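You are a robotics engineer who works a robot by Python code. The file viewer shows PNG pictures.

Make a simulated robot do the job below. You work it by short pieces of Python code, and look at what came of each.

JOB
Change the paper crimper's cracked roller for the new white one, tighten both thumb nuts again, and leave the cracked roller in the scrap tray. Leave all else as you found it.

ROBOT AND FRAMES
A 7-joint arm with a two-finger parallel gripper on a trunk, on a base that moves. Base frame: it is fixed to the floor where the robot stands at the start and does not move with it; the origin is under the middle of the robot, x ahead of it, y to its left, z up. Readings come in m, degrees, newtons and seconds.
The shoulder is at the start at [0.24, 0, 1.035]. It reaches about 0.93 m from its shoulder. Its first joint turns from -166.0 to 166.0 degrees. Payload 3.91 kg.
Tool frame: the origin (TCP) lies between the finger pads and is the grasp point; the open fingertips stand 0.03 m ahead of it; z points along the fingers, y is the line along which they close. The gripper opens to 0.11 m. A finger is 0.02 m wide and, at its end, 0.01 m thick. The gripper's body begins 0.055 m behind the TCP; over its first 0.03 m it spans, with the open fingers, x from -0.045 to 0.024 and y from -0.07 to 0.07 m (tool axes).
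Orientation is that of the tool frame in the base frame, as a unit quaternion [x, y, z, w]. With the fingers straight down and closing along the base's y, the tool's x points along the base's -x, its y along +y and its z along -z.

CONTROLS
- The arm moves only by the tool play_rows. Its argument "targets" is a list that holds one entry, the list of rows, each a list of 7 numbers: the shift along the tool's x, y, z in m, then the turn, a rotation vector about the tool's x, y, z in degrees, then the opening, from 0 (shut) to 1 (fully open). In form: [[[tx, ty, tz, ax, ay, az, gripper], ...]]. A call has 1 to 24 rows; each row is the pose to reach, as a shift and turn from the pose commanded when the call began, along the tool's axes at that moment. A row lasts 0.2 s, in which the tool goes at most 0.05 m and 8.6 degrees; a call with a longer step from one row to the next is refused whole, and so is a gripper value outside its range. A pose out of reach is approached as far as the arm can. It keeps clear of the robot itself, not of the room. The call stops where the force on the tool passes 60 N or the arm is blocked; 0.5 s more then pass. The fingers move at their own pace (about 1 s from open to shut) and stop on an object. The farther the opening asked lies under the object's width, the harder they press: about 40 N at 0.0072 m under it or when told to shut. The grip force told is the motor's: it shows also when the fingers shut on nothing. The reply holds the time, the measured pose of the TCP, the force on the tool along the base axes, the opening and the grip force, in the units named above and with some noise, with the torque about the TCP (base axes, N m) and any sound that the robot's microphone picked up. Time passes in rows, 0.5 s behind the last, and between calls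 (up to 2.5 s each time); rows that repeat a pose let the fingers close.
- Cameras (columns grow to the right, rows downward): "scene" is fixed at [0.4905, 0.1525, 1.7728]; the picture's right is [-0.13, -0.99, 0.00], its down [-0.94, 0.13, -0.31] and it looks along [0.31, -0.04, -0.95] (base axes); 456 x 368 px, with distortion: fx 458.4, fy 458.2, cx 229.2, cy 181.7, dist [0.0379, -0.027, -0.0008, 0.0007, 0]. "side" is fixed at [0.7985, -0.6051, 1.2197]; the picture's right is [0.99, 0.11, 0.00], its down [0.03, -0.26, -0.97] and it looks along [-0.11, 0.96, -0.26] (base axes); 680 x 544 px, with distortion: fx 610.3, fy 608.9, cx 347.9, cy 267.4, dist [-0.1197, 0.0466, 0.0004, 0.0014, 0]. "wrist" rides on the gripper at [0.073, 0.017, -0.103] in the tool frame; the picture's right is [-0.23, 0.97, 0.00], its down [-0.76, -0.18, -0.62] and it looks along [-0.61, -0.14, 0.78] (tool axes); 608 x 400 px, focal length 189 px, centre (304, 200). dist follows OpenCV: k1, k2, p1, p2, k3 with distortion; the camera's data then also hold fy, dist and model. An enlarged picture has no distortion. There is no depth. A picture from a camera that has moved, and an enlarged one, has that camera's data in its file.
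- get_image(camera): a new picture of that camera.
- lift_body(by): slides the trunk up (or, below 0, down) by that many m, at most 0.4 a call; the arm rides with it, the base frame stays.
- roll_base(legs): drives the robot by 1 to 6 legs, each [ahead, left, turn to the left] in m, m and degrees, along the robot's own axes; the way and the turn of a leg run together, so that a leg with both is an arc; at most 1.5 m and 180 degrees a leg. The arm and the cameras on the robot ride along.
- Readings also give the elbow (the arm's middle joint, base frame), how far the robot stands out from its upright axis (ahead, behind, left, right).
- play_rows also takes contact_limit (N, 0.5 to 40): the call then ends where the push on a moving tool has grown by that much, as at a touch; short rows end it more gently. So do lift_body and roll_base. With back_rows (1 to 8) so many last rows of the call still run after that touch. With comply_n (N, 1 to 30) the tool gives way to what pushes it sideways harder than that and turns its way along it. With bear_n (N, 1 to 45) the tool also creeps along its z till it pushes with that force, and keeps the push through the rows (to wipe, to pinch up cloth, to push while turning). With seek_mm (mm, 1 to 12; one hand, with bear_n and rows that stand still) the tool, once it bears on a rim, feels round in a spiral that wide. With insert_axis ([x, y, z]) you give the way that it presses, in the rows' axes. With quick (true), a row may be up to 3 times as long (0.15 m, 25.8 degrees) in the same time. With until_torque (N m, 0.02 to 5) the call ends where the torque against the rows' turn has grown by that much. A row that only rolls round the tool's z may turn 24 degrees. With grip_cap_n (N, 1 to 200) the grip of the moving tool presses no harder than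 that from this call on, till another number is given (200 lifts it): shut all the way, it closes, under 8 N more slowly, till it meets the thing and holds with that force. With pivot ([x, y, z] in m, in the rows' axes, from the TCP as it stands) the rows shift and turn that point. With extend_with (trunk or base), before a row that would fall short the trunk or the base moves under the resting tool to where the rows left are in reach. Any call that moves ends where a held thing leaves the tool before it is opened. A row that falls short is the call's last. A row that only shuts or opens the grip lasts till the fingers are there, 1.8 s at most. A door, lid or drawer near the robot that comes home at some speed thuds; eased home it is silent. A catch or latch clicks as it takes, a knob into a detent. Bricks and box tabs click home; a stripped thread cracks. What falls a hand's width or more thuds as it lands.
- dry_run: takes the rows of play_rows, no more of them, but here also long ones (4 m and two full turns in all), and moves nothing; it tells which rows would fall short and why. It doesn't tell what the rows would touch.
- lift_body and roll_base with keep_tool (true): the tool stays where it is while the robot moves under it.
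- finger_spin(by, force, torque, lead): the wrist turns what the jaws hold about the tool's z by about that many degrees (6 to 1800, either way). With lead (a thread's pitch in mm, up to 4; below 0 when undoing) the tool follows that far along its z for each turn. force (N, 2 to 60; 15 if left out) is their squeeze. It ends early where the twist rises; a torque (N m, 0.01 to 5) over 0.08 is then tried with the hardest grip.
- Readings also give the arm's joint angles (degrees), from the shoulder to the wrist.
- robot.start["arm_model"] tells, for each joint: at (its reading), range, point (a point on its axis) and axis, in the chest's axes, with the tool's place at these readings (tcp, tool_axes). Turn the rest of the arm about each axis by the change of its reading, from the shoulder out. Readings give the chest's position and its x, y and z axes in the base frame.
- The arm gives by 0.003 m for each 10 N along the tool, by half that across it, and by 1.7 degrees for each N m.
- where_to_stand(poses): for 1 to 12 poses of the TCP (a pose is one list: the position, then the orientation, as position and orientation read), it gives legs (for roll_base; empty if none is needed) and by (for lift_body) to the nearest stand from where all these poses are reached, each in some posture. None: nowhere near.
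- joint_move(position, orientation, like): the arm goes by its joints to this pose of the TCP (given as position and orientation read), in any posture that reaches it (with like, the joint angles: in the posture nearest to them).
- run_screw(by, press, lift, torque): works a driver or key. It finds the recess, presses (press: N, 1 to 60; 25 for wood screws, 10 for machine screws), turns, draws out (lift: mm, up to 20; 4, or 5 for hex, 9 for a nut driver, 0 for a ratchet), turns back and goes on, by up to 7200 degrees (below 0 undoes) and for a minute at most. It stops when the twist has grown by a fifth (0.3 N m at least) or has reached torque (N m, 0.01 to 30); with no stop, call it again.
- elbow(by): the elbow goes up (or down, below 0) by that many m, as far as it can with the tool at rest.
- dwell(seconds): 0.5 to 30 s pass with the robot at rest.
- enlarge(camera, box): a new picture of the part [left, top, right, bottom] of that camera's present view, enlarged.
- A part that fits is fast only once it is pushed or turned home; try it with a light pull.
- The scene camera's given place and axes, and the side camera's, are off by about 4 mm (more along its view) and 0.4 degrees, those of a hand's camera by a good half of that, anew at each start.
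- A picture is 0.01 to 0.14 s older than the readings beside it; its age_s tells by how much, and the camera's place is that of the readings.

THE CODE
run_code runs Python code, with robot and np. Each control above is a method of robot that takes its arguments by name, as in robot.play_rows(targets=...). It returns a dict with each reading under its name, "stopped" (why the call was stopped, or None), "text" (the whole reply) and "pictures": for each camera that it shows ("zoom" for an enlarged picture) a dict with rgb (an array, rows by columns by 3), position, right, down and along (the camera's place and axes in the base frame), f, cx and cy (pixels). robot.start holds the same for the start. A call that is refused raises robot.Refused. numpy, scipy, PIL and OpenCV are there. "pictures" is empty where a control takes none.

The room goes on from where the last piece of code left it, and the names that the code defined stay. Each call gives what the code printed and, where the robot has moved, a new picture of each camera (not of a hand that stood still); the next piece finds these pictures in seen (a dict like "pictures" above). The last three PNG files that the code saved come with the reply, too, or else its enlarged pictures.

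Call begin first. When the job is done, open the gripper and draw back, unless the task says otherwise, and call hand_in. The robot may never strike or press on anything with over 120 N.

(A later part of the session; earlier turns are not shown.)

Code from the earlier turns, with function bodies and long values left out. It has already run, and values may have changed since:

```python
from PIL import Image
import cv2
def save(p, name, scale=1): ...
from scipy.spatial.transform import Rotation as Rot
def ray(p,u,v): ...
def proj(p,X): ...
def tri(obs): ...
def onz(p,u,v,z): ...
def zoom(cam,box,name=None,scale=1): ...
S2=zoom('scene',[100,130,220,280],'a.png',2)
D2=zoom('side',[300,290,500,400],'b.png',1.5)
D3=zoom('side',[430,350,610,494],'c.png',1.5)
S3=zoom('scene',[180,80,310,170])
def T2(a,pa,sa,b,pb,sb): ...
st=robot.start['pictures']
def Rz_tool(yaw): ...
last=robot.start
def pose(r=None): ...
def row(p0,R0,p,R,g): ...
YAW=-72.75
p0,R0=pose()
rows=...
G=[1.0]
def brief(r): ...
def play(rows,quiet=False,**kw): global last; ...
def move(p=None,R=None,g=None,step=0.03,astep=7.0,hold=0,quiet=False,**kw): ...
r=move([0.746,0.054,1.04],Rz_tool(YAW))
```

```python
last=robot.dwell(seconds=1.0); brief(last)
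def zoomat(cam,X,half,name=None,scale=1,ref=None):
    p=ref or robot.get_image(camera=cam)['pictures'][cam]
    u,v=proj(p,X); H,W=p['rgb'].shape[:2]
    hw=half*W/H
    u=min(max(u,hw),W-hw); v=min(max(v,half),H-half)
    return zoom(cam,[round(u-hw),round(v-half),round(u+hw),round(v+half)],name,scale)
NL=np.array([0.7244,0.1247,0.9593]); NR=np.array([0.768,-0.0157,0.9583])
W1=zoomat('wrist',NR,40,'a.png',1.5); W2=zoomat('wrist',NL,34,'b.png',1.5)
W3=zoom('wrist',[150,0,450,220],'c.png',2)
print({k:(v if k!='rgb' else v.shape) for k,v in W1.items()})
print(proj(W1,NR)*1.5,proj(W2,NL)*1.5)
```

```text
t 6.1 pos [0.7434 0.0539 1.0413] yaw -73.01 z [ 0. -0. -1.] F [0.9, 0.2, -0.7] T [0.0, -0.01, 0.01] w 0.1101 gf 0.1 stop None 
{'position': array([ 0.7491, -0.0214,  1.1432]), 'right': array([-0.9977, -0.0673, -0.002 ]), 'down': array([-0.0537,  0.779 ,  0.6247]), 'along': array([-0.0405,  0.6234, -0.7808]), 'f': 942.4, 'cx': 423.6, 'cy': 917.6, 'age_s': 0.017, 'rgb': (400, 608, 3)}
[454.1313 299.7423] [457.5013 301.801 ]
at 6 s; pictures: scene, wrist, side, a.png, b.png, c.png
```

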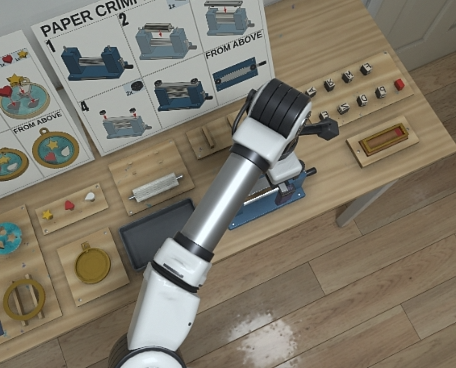

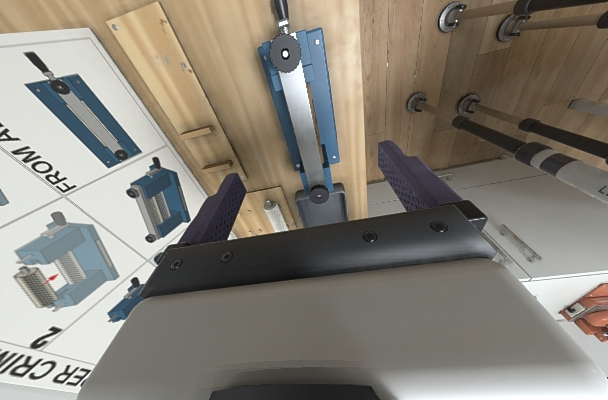

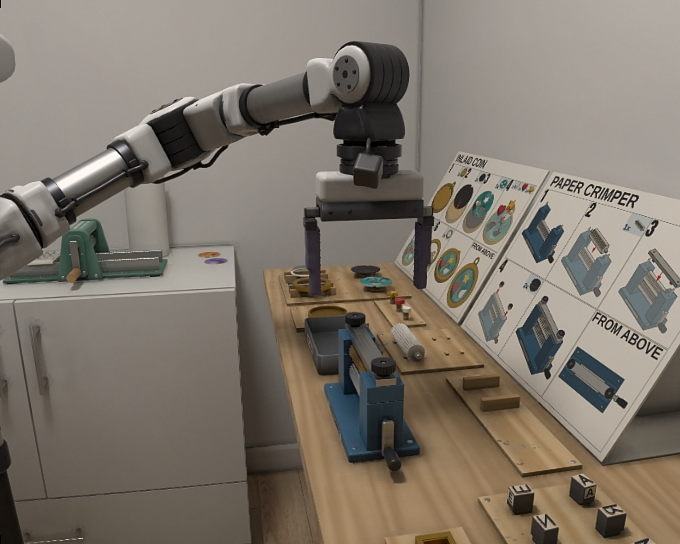

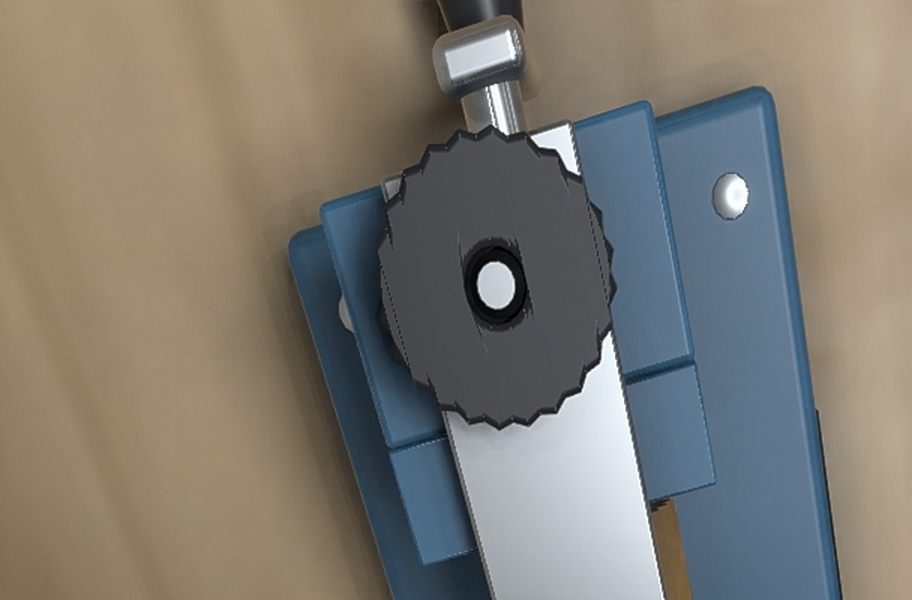

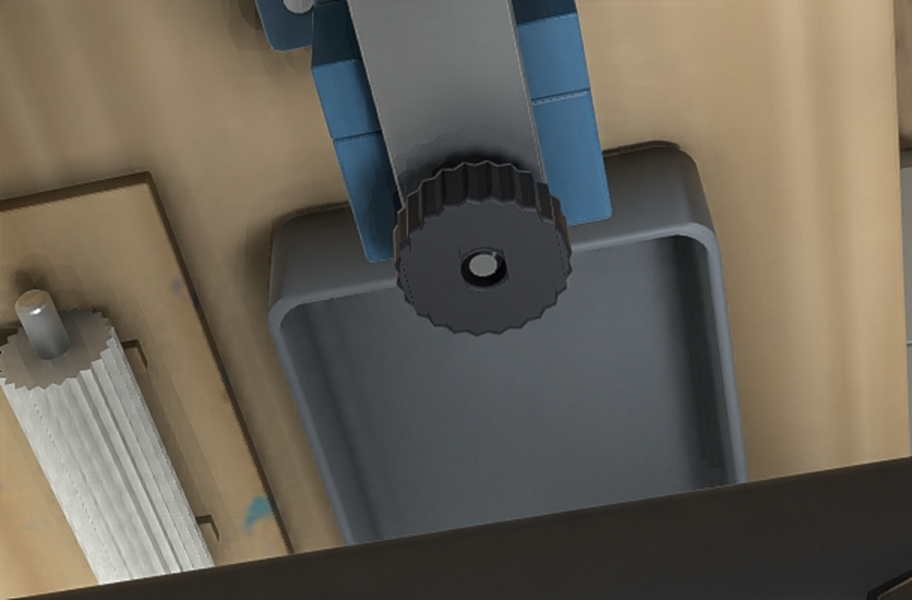

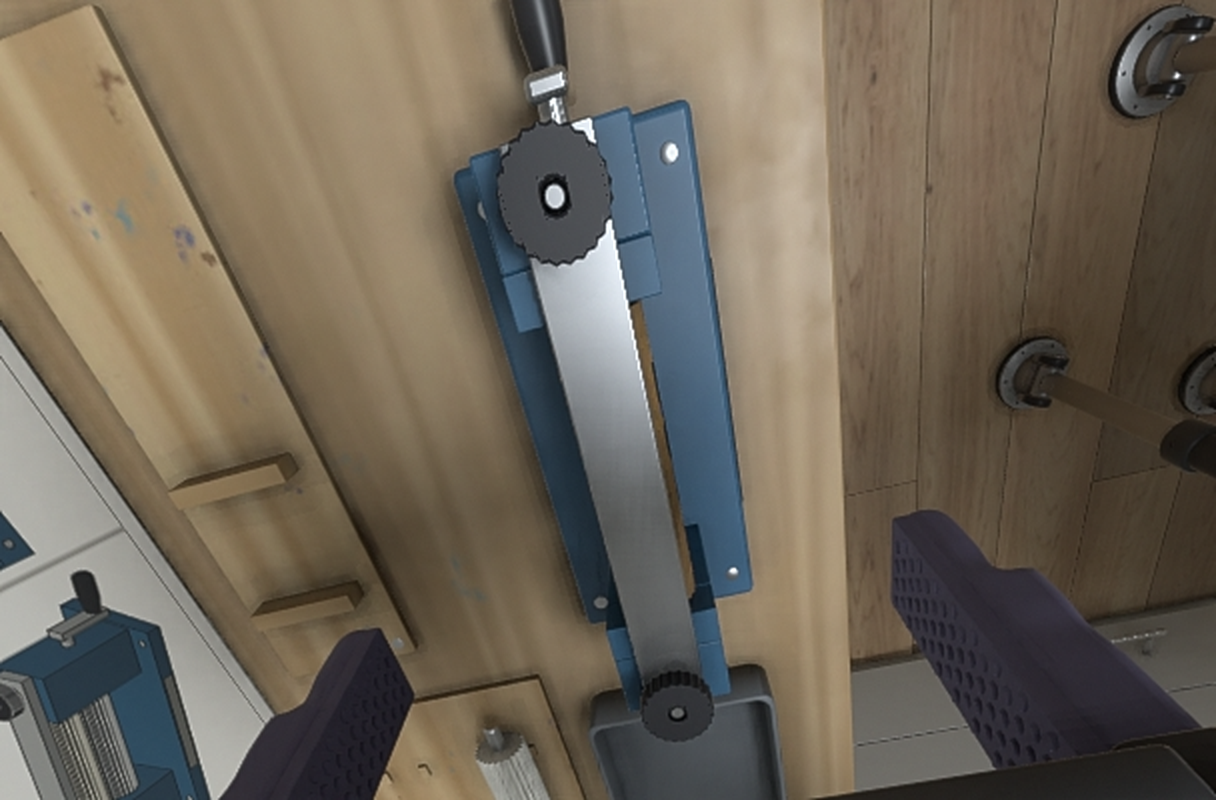

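```python
def goto(p=None,R=None,g=None,tol=0.0003,step=0.03,astep=7.0,n=2,**kw):
    p0,R0=pose()
    p=p0 if p is None else np.array(p,float); R=R0 if R is None else R
    r=move(p,R,g,step=step,astep=astep,hold=2,quiet=True,**kw)
    for i in range(n):
        if r['stopped']: break
        p1,R1=pose()
        if np.linalg.norm(p1-p)<tol and np.degrees(Rot.from_matrix(R1.T@R).magnitude())<0.2: break
        r=move(p,R,hold=1,quiet=True)
    brief(r); return r
def find_stud(p):
    im=np.asarray(p['rgb']).astype(float); g=im.mean(2)
    sat=im.max(2)-im.min(2)
    dark=((g<100)&(sat<22)).astype(np.uint8)
    from scipy import ndimage as ndi
    best=None
    for thr in (100,):
        br=(cv2.GaussianBlur(g,(0,0),1.0)>thr)
        lab,n=ndi.label(br)
        for i in range(1,n+1):
            m=lab==i; a=m.sum()
            if a<60 or a>4000: continue
            ring=ndi.binary_dilation(m,iterations=14)&~ndi.binary_dilation(m,iterations=3)
            if dark[ring].mean()<0.9: continue
            ys,xs=np.nonzero(m); c=np.array([xs.mean(),ys.mean()])
            d=np.linalg.norm(c-[304,200])
            if best is None or d<best[0]: best=(d,c,a)
    return best
OBS=[]; tiles=[]
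def observe(pts):
    ref=robot.get_image(camera='wrist')['pictures']['wrist']
    for name,X in pts.items():
        u,v=proj(ref,X)
        if not(15<u<593 and 15<v<240): continue
        z=zoomat('wrist',X,34,ref=ref); b=find_stud(z)
        im=np.ascontiguousarray(z['rgb']).astype(np.uint8).copy()
        if b is not None:
            OBS.append((name,z,b[1],pose())); cv2.drawMarker(im,tuple(int(round(x)) for x in b[1]),(255,0,0),cv2.MARKER_CROSS,12,1)
        tiles.append(cv2.resize(im,(304,200),interpolation=cv2.INTER_AREA))
        print(name,None if b is None else (b[1],b[2]))
def sheet(tiles,name,cols=4):
    t=list(tiles)
    while len(t)%cols: t.append(np.zeros_like(t[0]))
    Image.fromarray(np.vstack([np.hstack(t[i:i+cols]) for i in range(0,len(t),cols)])).save(name)
pts={'L':NL,'R':NR}
observe(pts)
for P,yaw in [([0.765,-0.015,1.01],YAW),([0.765,-0.015,1.01],YAW-70),([0.765,-0.015,1.01],YAW+70),([0.765,-0.015,1.01],YAW+170),([0.746,0.054,1.02],YAW+180),([0.722,0.125,1.01],YAW+180),([0.722,0.125,1.01],YAW+90),([0.722,0.125,1.01],YAW)]:
    p0,R0=pose(); y0=np.degrees(np.arctan2(R0[1,0],R0[0,0]))
    dy=(yaw-y0+180)%360-180
    r=goto(P,Rz_tool(yaw),n=0)
    if r['stopped']: break
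    observe(pts)
sheet(tiles,'a.png')
```

```text
L (array([321.744 , 176.3095]), np.int64(168))
R (array([338.1942, 187.9799]), np.int64(896))
t 7.2 pos [ 0.7648 -0.0158  1.0081] yaw -72.34 z [-0.0004  0.0028 -1.    ] F [0.5, 0.5, -0.4] T [0.0, 0.03, 0.0] w 0.1101 gf 0.1 stop None 
R None
t 9.8 pos [ 0.7652 -0.0132  1.0113] yaw -143.17 z [ 0.0019 -0.0057 -1.    ] F [-0.4, 0.6, 0.6] T [0.06, 0.0, 0.0] w 0.1101 gf 0.0 stop None 
L (array([296.1181, 160.6923]), np.int64(364))
R (array([315.3651, 169.0023]), np.int64(441))
t 14.5 pos [ 0.7649 -0.0146  1.0099] yaw -2.41 z [-0.002  0.    -1.   ] F [-0.4, -0.2, 0.3] T [0.02, 0.03, -0.02] w 0.1101 gf 0.1 stop None 
L (array([297.0354, 115.1327]), np.int64(113))
R (array([328.3308, 186.7686]), np.int64(523))
t 18.1 pos [ 0.7663 -0.0152  1.0086] yaw 97.22 z [-0.0017  0.0041 -1.    ] F [0.3, 0.3, 0.3] T [-0.01, 0.01, 0.02] w 0.1101 gf 0.0 stop None 
R None
t 19.3 pos [0.7455 0.0514 1.0215] yaw 107.25 z [ 0.0025 -0.0068 -1.    ] F [-0.7, -0.2, 0.5] T [0.01, -0.01, -0.01] w 0.1101 gf 0.1 stop None 
L (array([301.27 , 203.224]), np.int64(1174))
R None
t 20.4 pos [0.7214 0.1296 1.0113] yaw 107.41 z [ 0.0024  0.0032 -1.    ] F [0.0, 0.6, 1.1] T [-0.02, -0.01, -0.04] w 0.1101 gf 0.1 stop None 
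L (array([294.374 , 175.1065]), np.int64(385))
t 23.4 pos [0.7207 0.1221 1.0087] yaw 17.02 z [ 0.0011  0.0062 -1.    ] F [0.3, -0.6, -0.5] T [-0.02, 0.0, 0.0] w 0.1101 gf 0.1 stop None 
L (array([312.7131, 191.7484]), np.int64(481))
R (array([278.816 , 204.5928]), np.int64(614))
t 26.5 pos [0.7239 0.1243 1.011 ] yaw -72.75 z [-0.0052 -0.0036 -1.    ] F [0.9, -0.1, 0.0] T [0.01, 0.0, -0.02] w 0.1101 gf 0.1 stop None 
L (array([  2.9706, 343.8603]), np.int64(136))
at 27 s; pictures: scene, wrist, side, a.png
```

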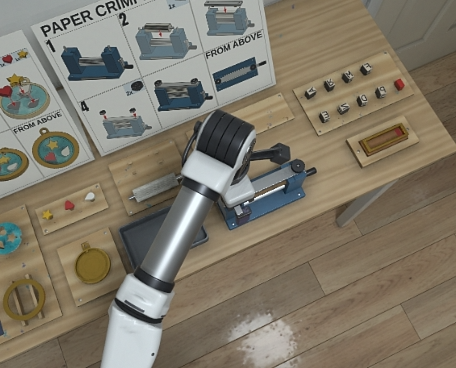

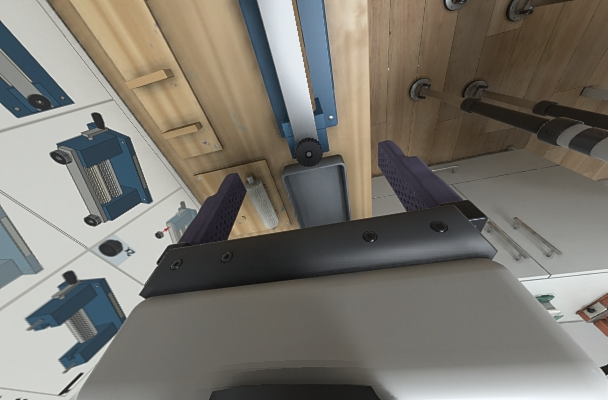

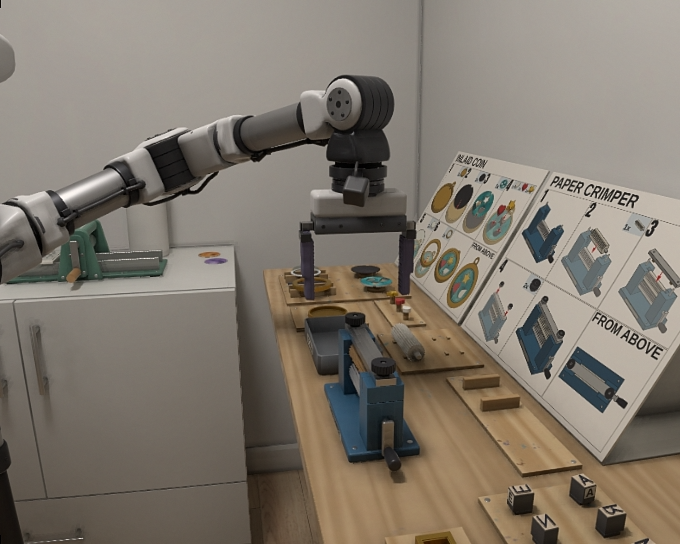

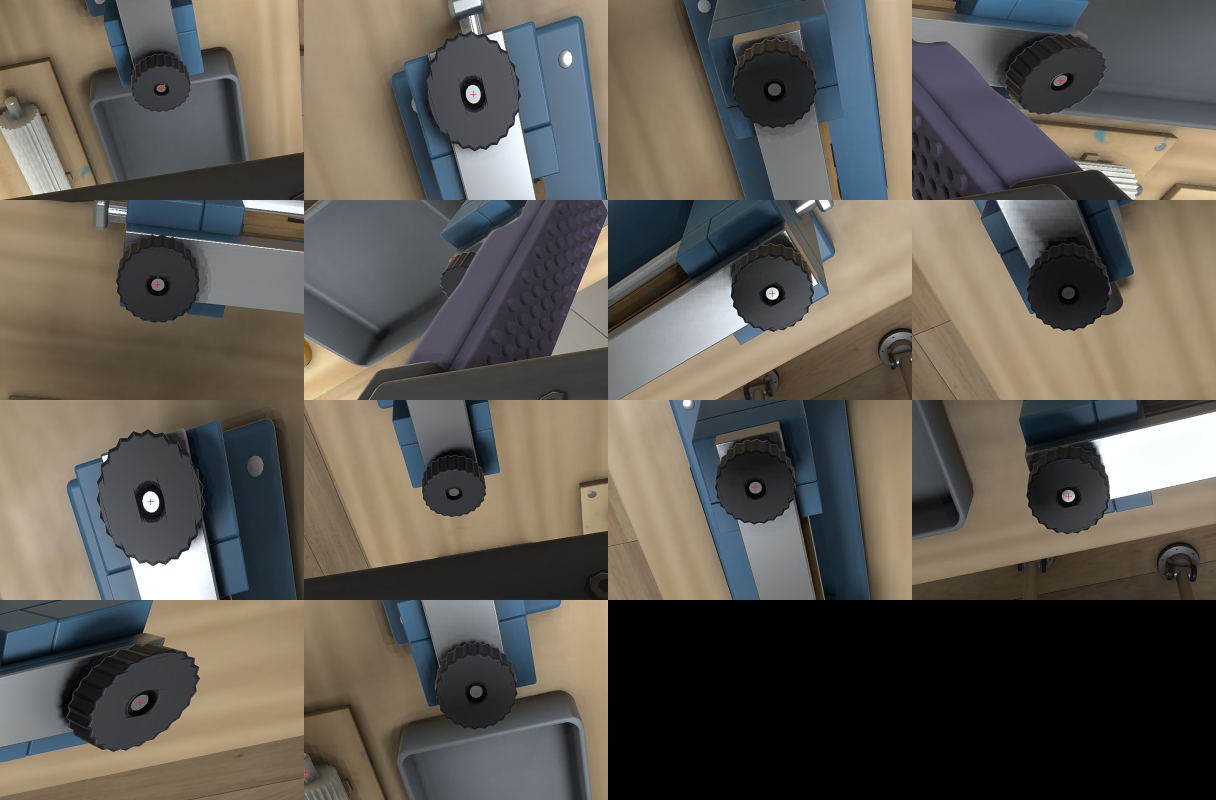

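```python
from scipy.optimize import least_squares
from scipy import ndimage as ndi
def refine(p,c,rad=25):
    g=cv2.GaussianBlur(np.asarray(p['rgb']).astype(float).mean(2),(0,0),1.0)
    x,y=int(round(c[0])),int(round(c[1])); val=np.median(g[y-3:y+4,x-3:x+4])
    lo=np.percentile(g[y-rad:y+rad,x-rad:x+rad],15)
    lab,n=ndi.label(g>(val+lo)/2); m=ndi.binary_fill_holes(lab==lab[y,x]); ys,xs=np.nonzero(m)
    return np.array([xs.mean(),ys.mean()]),m.sum()
good=[]
for i,(n,z,c,ps) in enumerate(OBS):
    if i==4: continue
    if i==len(OBS)-1: c=np.array([(475-304)*2,(691-600)*2.])
    c2,a=refine(z,c); print(i,n,c,c2,a); good.append((n,z,c2,ps))
def corr(p,x):
    # x: dpos (3, camera axes), drot (3, camera axes)
    M=np.stack([p['right'],p['down'],p['along']],1); U,_,Vt=np.linalg.svd(M); M=U@Vt
    M2=M@Rot.from_rotvec(x[3:6]).as_matrix()
    q=dict(p); q['position']=np.array(p['position'])+M@x[:3]; q['right'],q['down'],q['along']=M2[:,0],M2[:,1],M2[:,2]
    return q
def res(x,obs):
    o=[]
    for n,z,c,ps in obs:
        X=x[6:9] if n=='L' else x[9:12]
        O,d=ray(corr(z,x),*c); e=(X-O)-d*((X-O)@d); o+=list(e/0.0002)
    o+=list(x[:3]/0.003)+list(x[3:6]/np.radians(0.3))
    return np.array(o)
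s=least_squares(res,np.r_[np.zeros(6),NL,NR],args=(good,))
print(s.x[:3],np.degrees(s.x[3:6]),s.x[6:9],s.x[9:12],np.linalg.norm(s.x[6:9]-s.x[9:12]))
print((s.fun[:-6]*0.2).reshape(-1,3))
print(np.sqrt(np.diag(np.linalg.inv(s.jac.T@s.jac)))*1000)
for n,z,c,(p,R) in good: print(R.T@(z['position']-p), R.T@z['along'])
```

```text
0 L [321.744  176.3095] [321.9567 176.1683] 208
1 R [338.1942 187.9799] [338.1738 187.8665] 869
2 L [296.1181 160.6923] [294.8861 159.5212] 518
3 R [315.3651 169.0023] [315.3852 168.9961] 514
5 R [328.3308 186.7686] [328.2789 186.6972] 502
6 L [301.27  203.224] [301.2173 203.3499] 1109
7 L [294.374  175.1065] [294.3944 174.9871] 464
8 L [312.7131 191.7484] [312.6286 191.6633] 490
9 R [278.816  204.5928] [278.7617 204.5938] 768
10 L [342. 182.] [343.9773 182.7546] 485
[-0.0028 -0.0002 -0.0021] [-0.3994  0.2746 -0.0977] [0.7211 0.1247 0.9526] [ 0.7665 -0.0171  0.9529] 0.1489184113582167
[[-0.6678  0.0104  0.1128]
 [-0.0146 -0.0503 -0.0026]
 [-0.0271  0.0677  0.0674]
 [ 0.3843 -0.0699  0.151 ]
 [-0.1074 -0.1366  0.0363]
 [ 0.0866  0.384  -0.0175]
 [ 0.1044  0.2548 -0.1201]
 [-0.4514 -0.2852  0.2267]
 [-0.2623  0.2568 -0.1847]
 [ 0.9554 -0.4316 -0.2692]]
[0.4345 1.884  2.3483 2.9005 2.166  1.4099 0.1055 0.1166 3.0387 0.1329 0.13   3.0146]
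[ 0.0737  0.0166 -0.1019] [-0.608  -0.1435  0.7808]
[ 0.0737  0.0166 -0.1019] [-0.608  -0.1435  0.7808]
[ 0.0728  0.0159 -0.1021] [-0.6073 -0.1403  0.782 ]
[ 0.0728  0.0159 -0.1021] [-0.6073 -0.1403  0.782 ]
[ 0.0744  0.0174 -0.1018] [-0.6073 -0.1411  0.7818]
[ 0.0733  0.0174 -0.103 ] [-0.6065 -0.141   0.7824]
[ 0.0719  0.0177 -0.103 ] [-0.6071 -0.1426  0.7817]
[ 0.0754  0.0165 -0.103 ] [-0.6082 -0.1386  0.7816]
[ 0.0754  0.0165 -0.103 ] [-0.6082 -0.1386  0.7816]
[ 0.0721  0.0177 -0.1031] [-0.6075 -0.1421  0.7815]
at 27 s; pictures: none, as the robot has not moved
```

```python
for i in range(2): last=robot.dwell(seconds=0.5); brief(last)
p0,R0=pose()
move(p0+[0.02,-0.07,0.01],Rz_tool(YAW))
print('target',p0+[0.02,-0.07,0.01])
for i in range(5):
    last=robot.dwell(seconds=0.5); brief(last)
    z=robot.get_image(camera='wrist'); print(z.keys() if i==0 else '',z['pictures']['wrist']['position'],z['pictures']['wrist']['along'])
```

```text
t 27.0 pos [0.7239 0.1244 1.0107] yaw -72.59 z [-0.0052 -0.0037 -1.    ] F [-0.7, 0.0, -0.3] T [-0.02, 0.0, -0.03] w 0.1101 gf 0.1 stop None 
t 27.5 pos [0.7239 0.1244 1.0108] yaw -72.59 z [-0.0052 -0.0037 -1.    ] F [0.0, 0.4, 0.3] T [-0.02, 0.03, -0.01] w 0.1101 gf 0.1 stop None 
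t 28.6 pos [0.7443 0.0529 1.0185] yaw -72.50 z [ 0.0016 -0.0012 -1.    ] F [0.3, -0.7, -0.2] T [0.02, -0.05, 0.04] w 0.1101 gf 0.2 stop None 
target [0.7439 0.0544 1.0208]
t 29.1 pos [0.7441 0.053  1.0185] yaw -72.75 z [ 0.002 -0.004 -1.   ] F [-0.2, 0.5, -0.4] T [0.0, 0.02, -0.04] w 0.1101 gf 0.1 stop None 
dict_keys(['stopped', 'text', 'taken', 'pictures']) [ 0.7514 -0.021   1.1221] [-0.0433  0.6187 -0.7844]
t 29.6 pos [0.7441 0.0531 1.0184] yaw -72.75 z [ 0.002 -0.004 -1.   ] F [0.5, 0.0, -0.4] T [0.02, -0.04, 0.0] w 0.1101 gf 0.0 stop None 
 [ 0.7514 -0.0209  1.1221] [-0.0434  0.6187 -0.7844]
t 30.1 pos [0.7441 0.0531 1.0185] yaw -72.75 z [ 0.002 -0.004 -1.   ] F [-0.4, 0.4, 0.3] T [0.0, 0.03, -0.01] w 0.1101 gf 0.1 stop None 
 [ 0.7514 -0.0209  1.1221] [-0.0434  0.6188 -0.7844]
t 30.6 pos [0.7441 0.053  1.0185] yaw -72.75 z [ 0.002 -0.004 -1.   ] F [0.2, 0.2, -0.5] T [0.04, 0.01, 0.0] w 0.1101 gf 0.2 stop None 
 [ 0.7514 -0.021   1.1221] [-0.0434  0.6188 -0.7844]
t 31.1 pos [0.7441 0.053  1.0185] yaw -72.75 z [ 0.002 -0.004 -1.   ] F [0.7, -0.3, 0.8] T [0.02, 0.01, -0.01] w 0.1101 gf 0.0 stop None 
 [ 0.7514 -0.021   1.1221] [-0.0434  0.6188 -0.7844]
at 31 s; pictures: scene, wrist, side
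```

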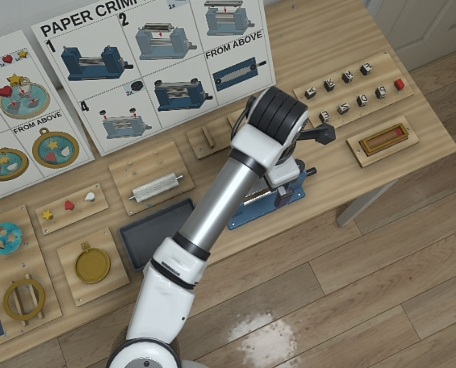

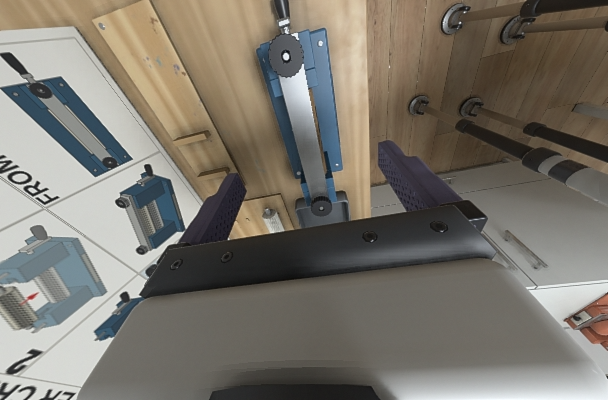

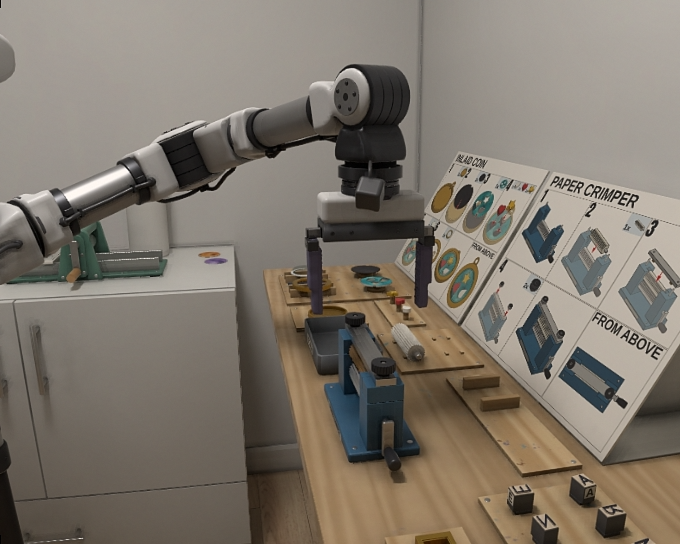

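```python
def campose():
    z=robot.get_image(camera='wrist')['pictures']['wrist']
    M=np.stack([z['right'],z['down'],z['along']],1); U,_,Vt=np.linalg.svd(M); return np.array(z['position']),U@Vt
c0,M0=campose(); p0,R0=pose(); acc=np.zeros(3)
for d in [(0.02,0,0),(0.02,0,0),(-0.04,0,0),(0,0.02,0),(0,-0.02,0),(0,0,-0.02),(0,0,0.02),(0.001,0,0),(0.001,0,0),(-0.002,0,0),(0,0,0)]:
    play([list(d)+[0,0,0,1]]*3,quiet=True); acc+=d
    c,M=campose(); p,R=pose()
    print(d,'read-cmd',(R0.T@(p-p0)-acc)*1000,'cam-cmd',(R0.T@(c-c0)-acc)*1000,'rot read',Rot.from_matrix(R0.T@R).as_rotvec(degrees=True).round(2),'rot cam',(R0.T@Rot.from_matrix(M@M0.T).as_rotvec(degrees=True)).round(2))
```

```text
(0.02, 0, 0) read-cmd [-0.1781 -0.443   0.1877] cam-cmd [-1.1774  1.4431 -1.0182] rot read [0. 0. 0.] rot cam [-0.09 -0.03  0.11]
(0.02, 0, 0) read-cmd [-0.591  0.92  -2.427] cam-cmd [-1.4674  3.0579 -1.6325] rot read [0. 0. 0.] rot cam [-0.08 -0.08  0.08]
(-0.04, 0, 0) read-cmd [-2.8281 -2.3458 -0.9107] cam-cmd [-3.1023 -0.1254 -0.0136] rot read [0. 0. 0.] rot cam [ 0.   -0.02  0.1 ]
(0, 0.02, 0) read-cmd [-1.7995 -0.6706 -3.0227] cam-cmd [-3.3331  1.8924 -1.8314] rot read [0. 0. 0.] rot cam [-0.06 -0.09  0.07]
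(0, -0.02, 0) read-cmd [-1.9213  0.134  -1.2086] cam-cmd [-2.3568  1.8822 -1.8118] rot read [-0.16 -0.02 -0.  ] rot cam [-0.18  0.01  0.13]
(0, 0, -0.02) read-cmd [-2.0049  1.008  -1.1098] cam-cmd [-2.8281  2.6386 -0.4147] rot read [0. 0. 0.] rot cam [-0.07  0.04 -0.03]
(0, 0, 0.02) read-cmd [-4.2896  0.3413 -1.1192] cam-cmd [-4.7539  2.5022 -0.4229] rot read [0. 0. 0.] rot cam [-0.08 -0.07  0.09]
(0.001, 0, 0) read-cmd [-2.5885  0.7591 -2.0076] cam-cmd [-2.8065  3.1063  1.0897] rot read [0. 0. 0.] rot cam [-0.09 -0.1   0.09]
(0.001, 0, 0) read-cmd [-3.6836  0.7294 -2.108 ] cam-cmd [-3.9312  3.1721  0.9891] rot read [0. 0. 0.] rot cam [-0.09 -0.09  0.09]
(-0.002, 0, 0) read-cmd [-2.1162 -0.242  -1.8092] cam-cmd [-3.4737  1.7483 -0.2166] rot read [0. 0. 0.] rot cam [-0.04 -0.02  0.03]
(0, 0, 0) read-cmd [-2.0207 -0.2123 -1.8088] cam-cmd [-3.3782  1.778  -0.2162] rot read [0. 0. 0.] rot cam [-0.04 -0.01  0.04]
at 39 s; pictures: scene, wrist, side
```

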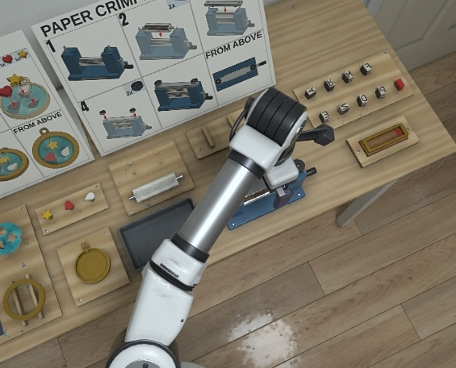

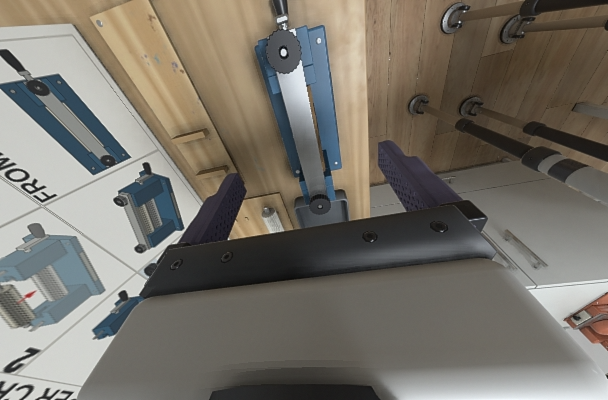

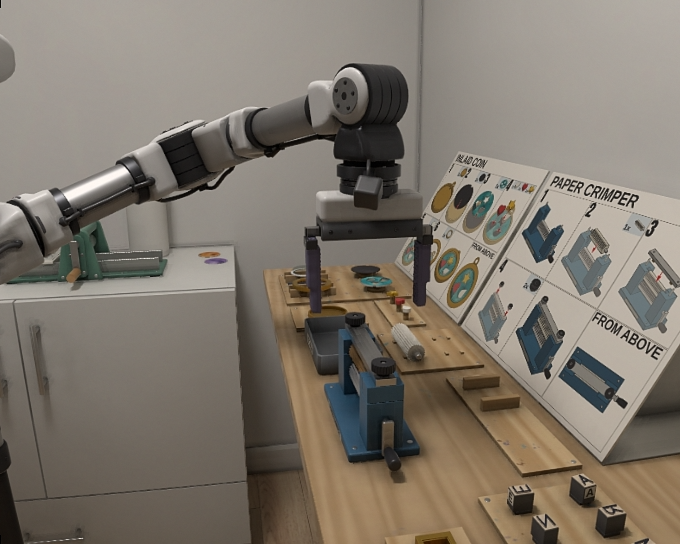

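```python
XC=s.x[:6].copy(); SL=s.x[6:9].copy(); SR=s.x[9:12].copy()
def stud(X,ref=None,half=34):
    ref=ref or robot.get_image(camera='wrist')['pictures']['wrist']
    u,v=proj(corr(ref,XC),X); hw=half*1.52
    u=min(max(u,hw),608-hw); v=min(max(v,half),400-half)
    z=zoom('wrist',[round(u-hw),round(v-half),round(u+hw),round(v+half)])
    c=proj(corr(z,XC),X)
    g=cv2.GaussianBlur(np.asarray(z['rgb']).astype(float).mean(2),(0,0),5)
    x,y=int(c[0]),int(c[1]); w=g[y-25:y+25,x-25:x+25]; iy,ix=np.unravel_index(w.argmax(),w.shape)
    c2,a=refine(z,(x-25+ix,y-25+iy))
    return z,c2,a
acc=np.zeros(3); p0,R0=pose(); rec=[]
for d in [(0,0,0),(0.001,0,0),(0.001,0,0),(-0.002,0,0),(0,0.002,0),(0,-0.002,0),(0.01,0,0),(-0.01,0,0),(0,0,-0.01),(0,0,0.01),(0,0.0005,0),(0,0.0005,0),(0,0,0),(0,0,0)]:
    play([list(d)+[0,0,0,1]]*3,quiet=True); acc+=d
    zl,cl,al=stud(SL); zr,cr,ar=stud(SR)
    # camera position from the two rays
    A=np.zeros((3,3)); b=np.zeros(3)
    for z,c,X in ((zl,cl,SL),(zr,cr,SR)):
        O,dd=ray(corr(z,XC),*c); M=np.eye(3)-np.outer(dd,dd); A+=M; b+=M@X
    C=np.linalg.solve(A,b); p,R=pose()
    rec.append((acc.copy(),R0.T@p,R0.T@corr(zl,XC)['position'],R0.T@C,al,ar,np.array(last['joint angles']),np.array(last['chest position'])))
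for a,p,c,C,al,ar,j,ch in rec:
    print((a*1000).round(1),'read',((p-rec[0][1]-a)*1000).round(2),'cam',((c-rec[0][2]-a)*1000).round(2),'img',((C-rec[0][3]-a)*1000).round(2),'img-cam',((C-c)*1000).round(2),al,ar,ch)
```

```text
[0. 0. 0.] read [0. 0. 0.] cam [0. 0. 0.] img [0. 0. 0.] img-cam [ 1.12 -0.05 -0.37] 238 1103 [0.1407 0.0001 1.0347]
[1. 0. 0.] read [ 0.91 -0.45  1.61] cam [ 1.58 -0.25  0.42] img [ 1.02 -0.58  0.59] img-cam [ 0.56 -0.39 -0.2 ] 240 1080 [0.1407 0.0001 1.0347]
[2. 0. 0.] read [-0.18 -0.48  1.61] cam [ 0.58 -0.25  0.32] img [-0.07 -0.58  0.58] img-cam [ 0.47 -0.38 -0.11] 235 1084 [0.1407 0.0001 1.0347]
[0. 0. 0.] read [0.28 1.45 0.9 ] cam [ 1.33 -0.22 -0.5 ] img [0.34 0.26 0.43] img-cam [0.14 0.42 0.55] 239 1095 [0.1407 0.0001 1.0347]
[0. 2. 0.] read [-0.17  0.57 -0.2 ] cam [ 0.62  0.07 -0.79] img [-0.1  -0.1  -0.33] img-cam [ 0.41 -0.22  0.09] 238 1082 [0.1407 0.0001 1.0347]
[0. 0. 0.] read [-2.01  0.74  1.29] cam [ 0.93  0.39 -0.79] img [0.65 0.28 0.63] img-cam [ 0.84 -0.17  1.05] 237 1104 [0.1407 0.0001 1.0347]
[10.  0.  0.] read [-0.43 -0.48  1.34] cam [0.35 0.39 0.25] img [ 0.39 -0.06  0.75] img-cam [ 1.16 -0.5   0.13] 215 973 [0.1406 0.0002 1.0347]
[0. 0. 0.] read [-0.48  0.17  1.  ] cam [ 0.43  0.66 -0.3 ] img [-0.1   0.84 -0.17] img-cam [ 0.6   0.13 -0.24] 238 1085 [ 0.1407 -0.      1.0347]
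[  0.   0. -10.] read [ 0.11  1.16 -1.5 ] cam [ 0.85 -0.19 -3.69] img [ 0.37 -0.18 -1.85] img-cam [ 0.65 -0.05  1.47] 224 971 [0.1408 0.0001 1.0347]
[0. 0. 0.] read [-0.11  0.7  -0.7 ] cam [ 1.5  -0.06 -1.79] img [ 0.44  0.43 -0.8 ] img-cam [0.07 0.44 0.61] 235 1089 [0.1406 0.0001 1.0347]
[0.  0.5 0. ] read [-0.15 -0.02 -0.6 ] cam [ 1.43 -0.69 -1.69] img [ 0.4  -0.3  -0.55] img-cam [0.1  0.33 0.76] 240 1085 [0.1407 0.0001 1.0347]
[0. 1. 0.] read [-1.24  0.29 -0.61] cam [ 0.06 -0.14 -1.2 ] img [-0.78 -0.14 -0.9 ] img-cam [ 0.29 -0.05 -0.07] 242 1085 [0.1407 0.0001 1.0347]
[0. 1. 0.] read [-1.24  0.29 -0.61] cam [ 0.09 -0.24 -1.1 ] img [-0.74 -0.23 -0.82] img-cam [ 0.29 -0.04 -0.09] 241 1089 [0.1407 0.0001 1.0347]
[0. 1. 0.] read [-1.24  0.29 -0.61] cam [ 0.09 -0.24 -1.1 ] img [-0.75 -0.23 -0.84] img-cam [ 0.28 -0.05 -0.11] 243 1088 [0.1407 0.0001 1.0347]
at 49 s; pictures: scene, wrist, side, 163_zoom.png, 166_zoom.png, 168_zoom.png
```

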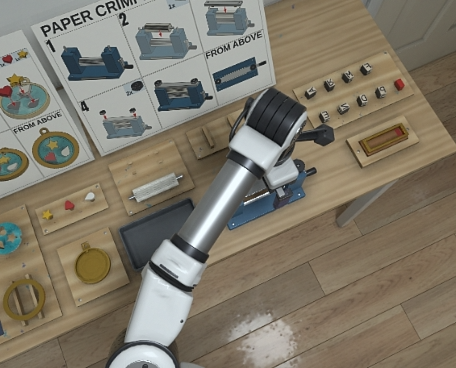

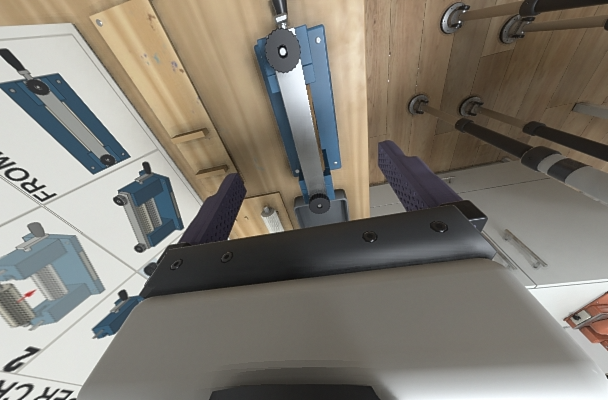

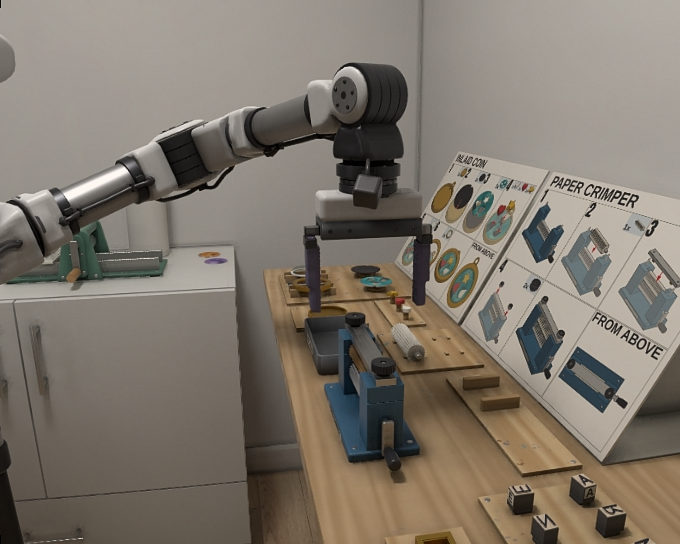

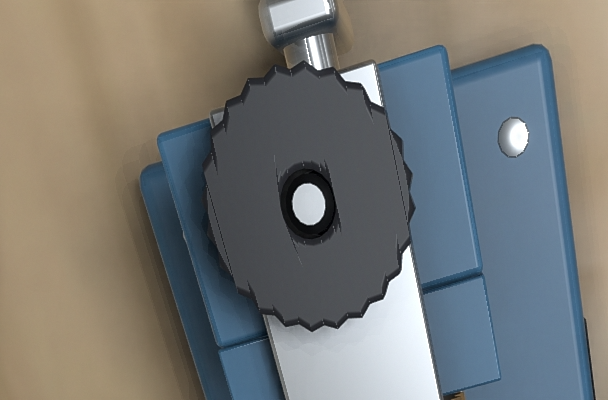

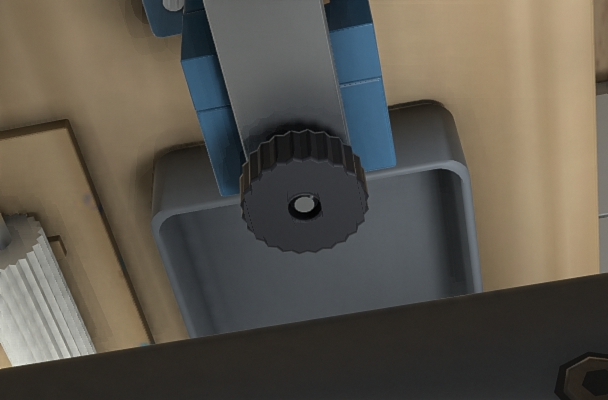

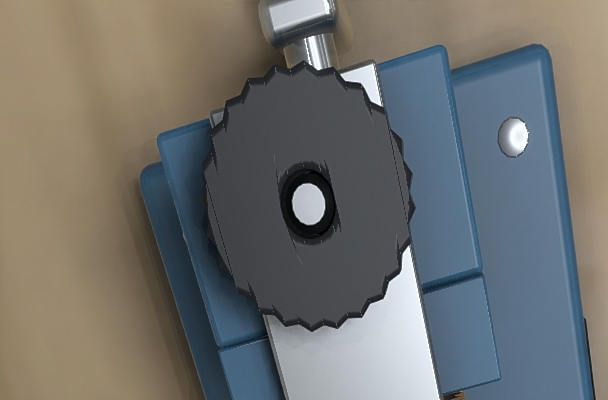

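```python
class C: pass
cmd=C(); 
cmd.p=np.mean([R0@(r_[1]-r_[0]) for r_ in rec],0)+R0@acc; cmd.R=pose()[1]; cmd.errs=[]
def mv(p=None,R=None,g=None,step=0.03,astep=7.0,hold=1,quiet=False,**kw):
    """move by the tracked commanded pose"""
    if g is not None: G[0]=g
    pt=cmd.p.copy() if p is None else np.array(p,float); Rt=cmd.R.copy() if R is None else R
    while True:
        p0,R0=cmd.p,cmd.R
        rv=Rot.from_matrix(R0.T@Rt).as_rotvec(degrees=True); d=R0.T@(pt-p0)
        n=max(1,int(np.ceil(max(np.linalg.norm(d)/step,np.linalg.norm(rv)/astep)-1e-6)))
        m=min(n,24-hold)
        rows=[list(d*(i+1)/n)+list(rv*(i+1)/n)+[G[0]] for i in range(m)]
        if m==n: rows+=[rows[-1]]*hold
        r=play(rows,quiet=True,**kw)
        if r['stopped']:
            cmd.p,cmd.R=pose(); cmd.errs=[]; brief(r); return r
        cmd.p=p0+R0@d*m/n; cmd.R=R0@Rot.from_rotvec(rv*m/n,degrees=True).as_matrix()
        if m==n:
            p1,R1=pose(); e=np.r_[p1-cmd.p,Rot.from_matrix(R1@cmd.R.T).as_rotvec(degrees=True)]; cmd.errs.append(e)
            if not quiet: brief(r); print('   read-cmd mm',(e[:3]*1000).round(1),'deg',e[3:].round(2))
            return r
def resync(k=8):
    e=np.mean(cmd.errs[-k:],0); cmd.p=cmd.p+e[:3]; cmd.R=Rot.from_rotvec(e[3:],degrees=True).as_matrix()@cmd.R
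    cmd.errs=[x-e for x in cmd.errs]; print('resync',(e[:3]*1000).round(2),e[3:].round(2))
AX=(SL-SR); AX[2]=0; AX/=np.linalg.norm(AX); NX=np.array([AX[1],-AX[0],0]); YAW=np.degrees(np.arctan2(-AX[1],-AX[0])); MID=(SL+SR)/2
print(YAW,MID,AX,NX)
RW=Rz_tool(YAW)
mv([MID[0],MID[1],1.0],RW,0.3,hold=5)
zoom('side',[290,270,440,390],'a.png',1.5)
F1=zoom('wrist',[250,110,387,200],'b.png',2)
```

```text
-72.27939713949917 [0.7438 0.0538 0.9527] [-0.3044  0.9526  0.    ] [0.9526 0.3044 0.    ]
t 50.4 pos [0.7428 0.0531 0.9993] yaw -72.18 z [ 0.004   0.0021 -1.    ] F [-0.2, 0.1, 0.0] T [0.02, 0.0, -0.02] w 0.0327 gf 0.2 stop None 
   read-cmd mm [-1.  -0.7 -0.7] deg [ 0.12 -0.23  0.1 ]
at 50 s; pictures: scene, wrist, side, a.png, b.png
```

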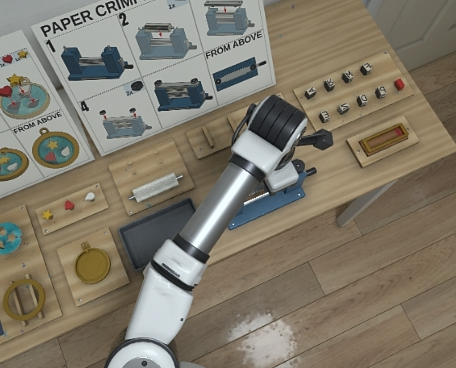

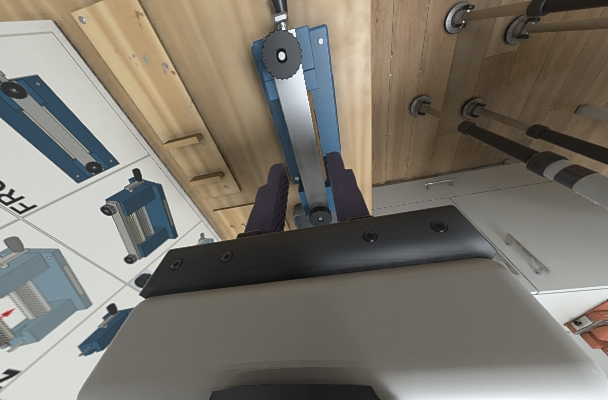

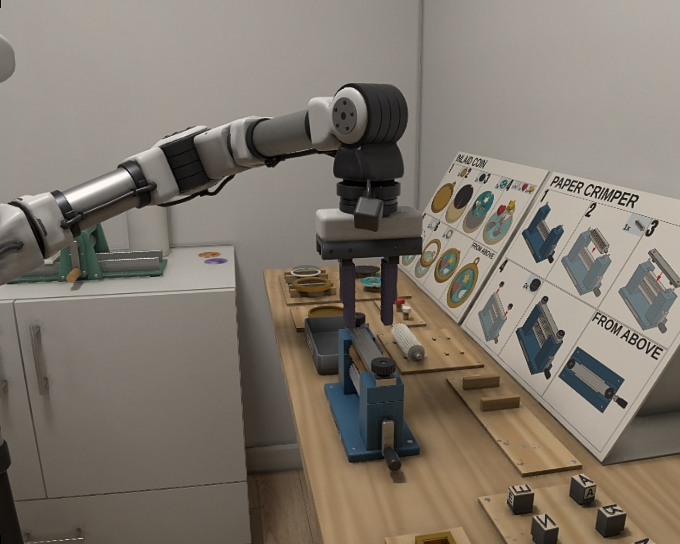

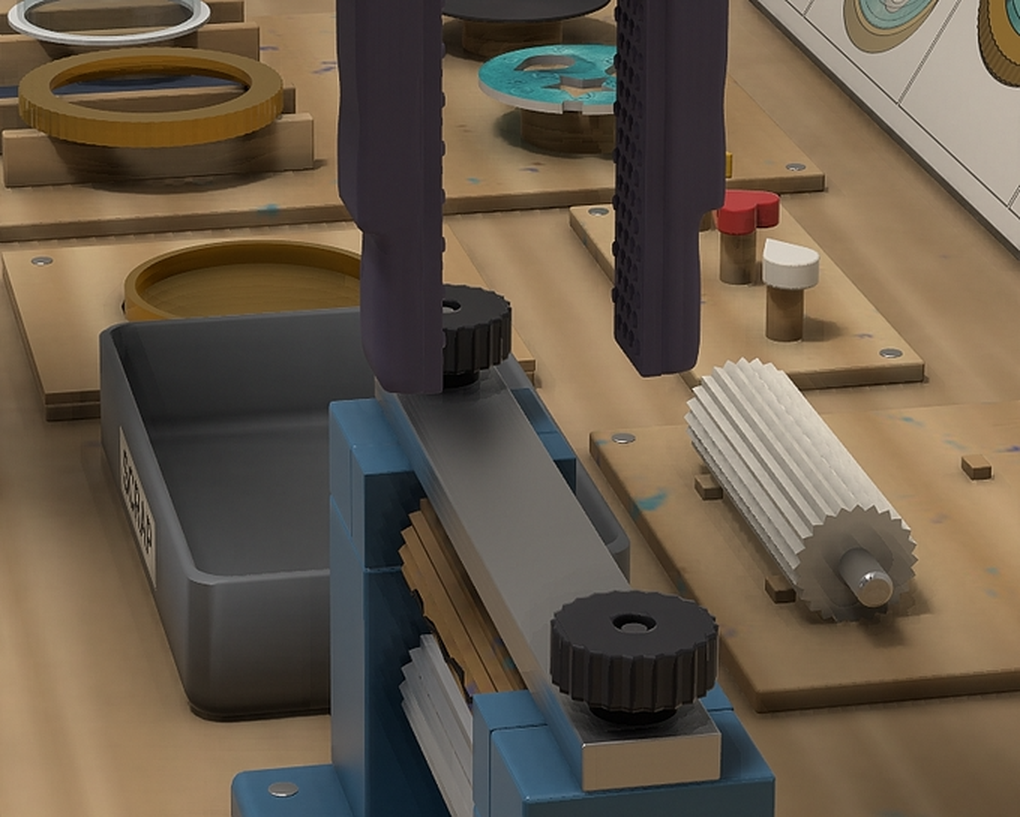

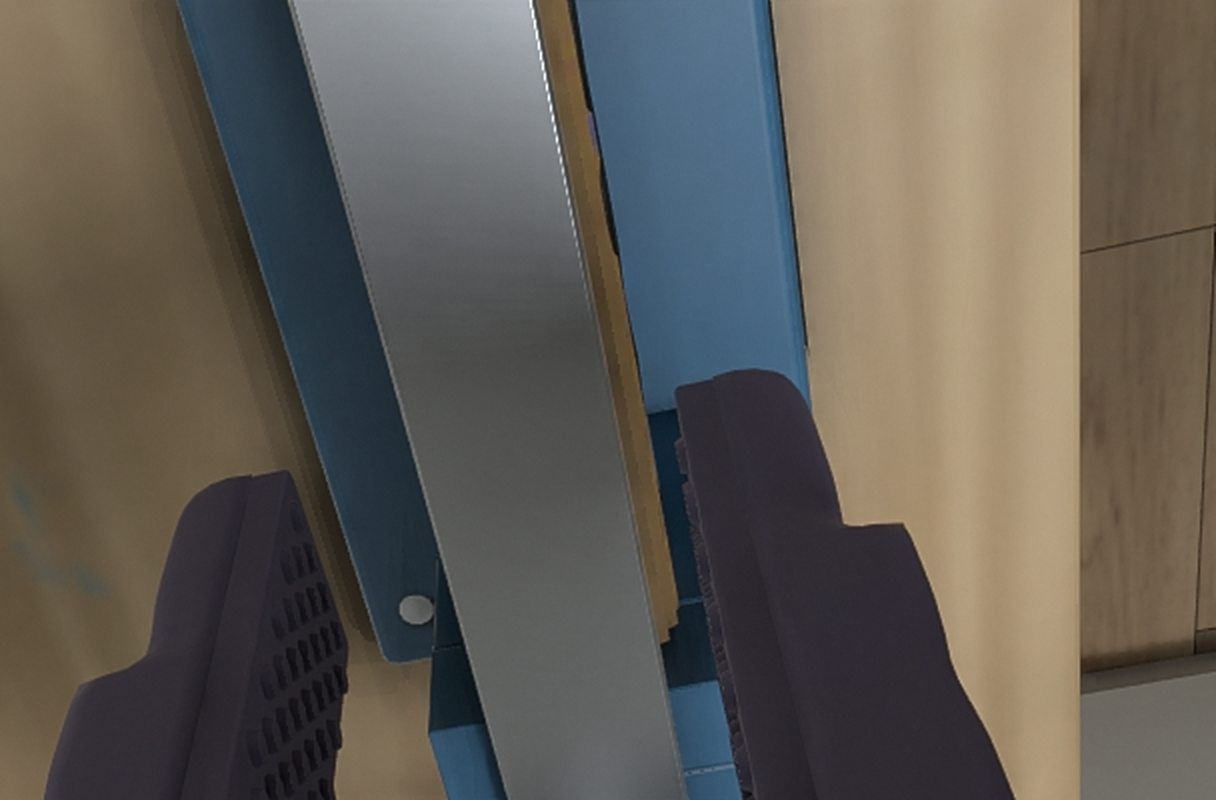

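```python
mv([MID[0],MID[1],0.985],RW,0.0,hold=5)
zs=zoom('side',[320,300,420,380],'a.png',1.5)
r=mv([MID[0],MID[1],0.962],step=0.001,hold=0,contact_limit=2.5)
print(r['text'])
last=robot.dwell(seconds=1); brief(last)
zs2=zoom('side',[320,300,420,380],'b.png',1.5)
F2=zoom('wrist',[260,130,362,197],'c.png',2)
print(corr(F2,XC)['position'])
```

```text
t 51.7 pos [0.7433 0.0542 0.9847] yaw -72.18 z [ 0.004   0.0021 -1.    ] F [0.0, -0.6, 0.3] T [-0.01, 0.0, -0.03] w 0.0 gf 31.6 stop None 
   read-cmd mm [-0.5  0.4 -0.3] deg [ 0.12 -0.23  0.1 ]
t 55.5 pos [0.7439 0.0533 0.9712] yaw -72.18 z [ 0.004   0.0021 -1.    ] F [0.3, 0.7, 0.5] T [-0.02, -0.03, 0.02] w 0.0 gf 30.8 stop stopped in row 17: the force on the tool changed by as much as was asked; the commanded pose now lies on the row's line, as far along as the tool got 
clock: 55.5
position: [0.7439, 0.0533, 0.9712]
orientation: [0.808, -0.589, 0.001, -0.002]
force: [0.3, 0.7, 0.5]
wrist_torque: [-0.02, -0.03, 0.02]
gripper_width: 0.0
grasp_force: 30.8
joint angles: [-56.7, 103.2, 80.7, 98.0, 75.8, 97.1, 29.0]
elbow: [0.4606, 0.2729, 1.1254]
joints allow a turn about the tool's z of: [140.0, -210.0]
trunk travel left (down, up): [-0.55, 0.133]
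robot x, y, heading: [-0.0019, -0.0046, 0.2]
stands out: [0.805, 0.34, 0.343, 0.34]
chest position: [0.1407, 0.0001, 1.0347]
chest axes: [[1.0, 0.0, 0.0], [0.0, 1.0, 0.0], [0.0, 0.0, 1.0]]
stopped in row 17: the force on the tool changed by as much as was asked; the commanded pose now lies on the row's line, as far along as the tool got
t 56.5 pos [0.7439 0.0533 0.9712] yaw -72.18 z [ 0.004   0.0021 -1.    ] F [0.8, 0.0, 0.1] T [0.02, 0.02, 0.0] w 0.0 gf 31.0 stop None 
[ 0.7533 -0.0215  1.0748]
at 57 s; pictures: scene, wrist, side, a.png, b.png, c.png
```

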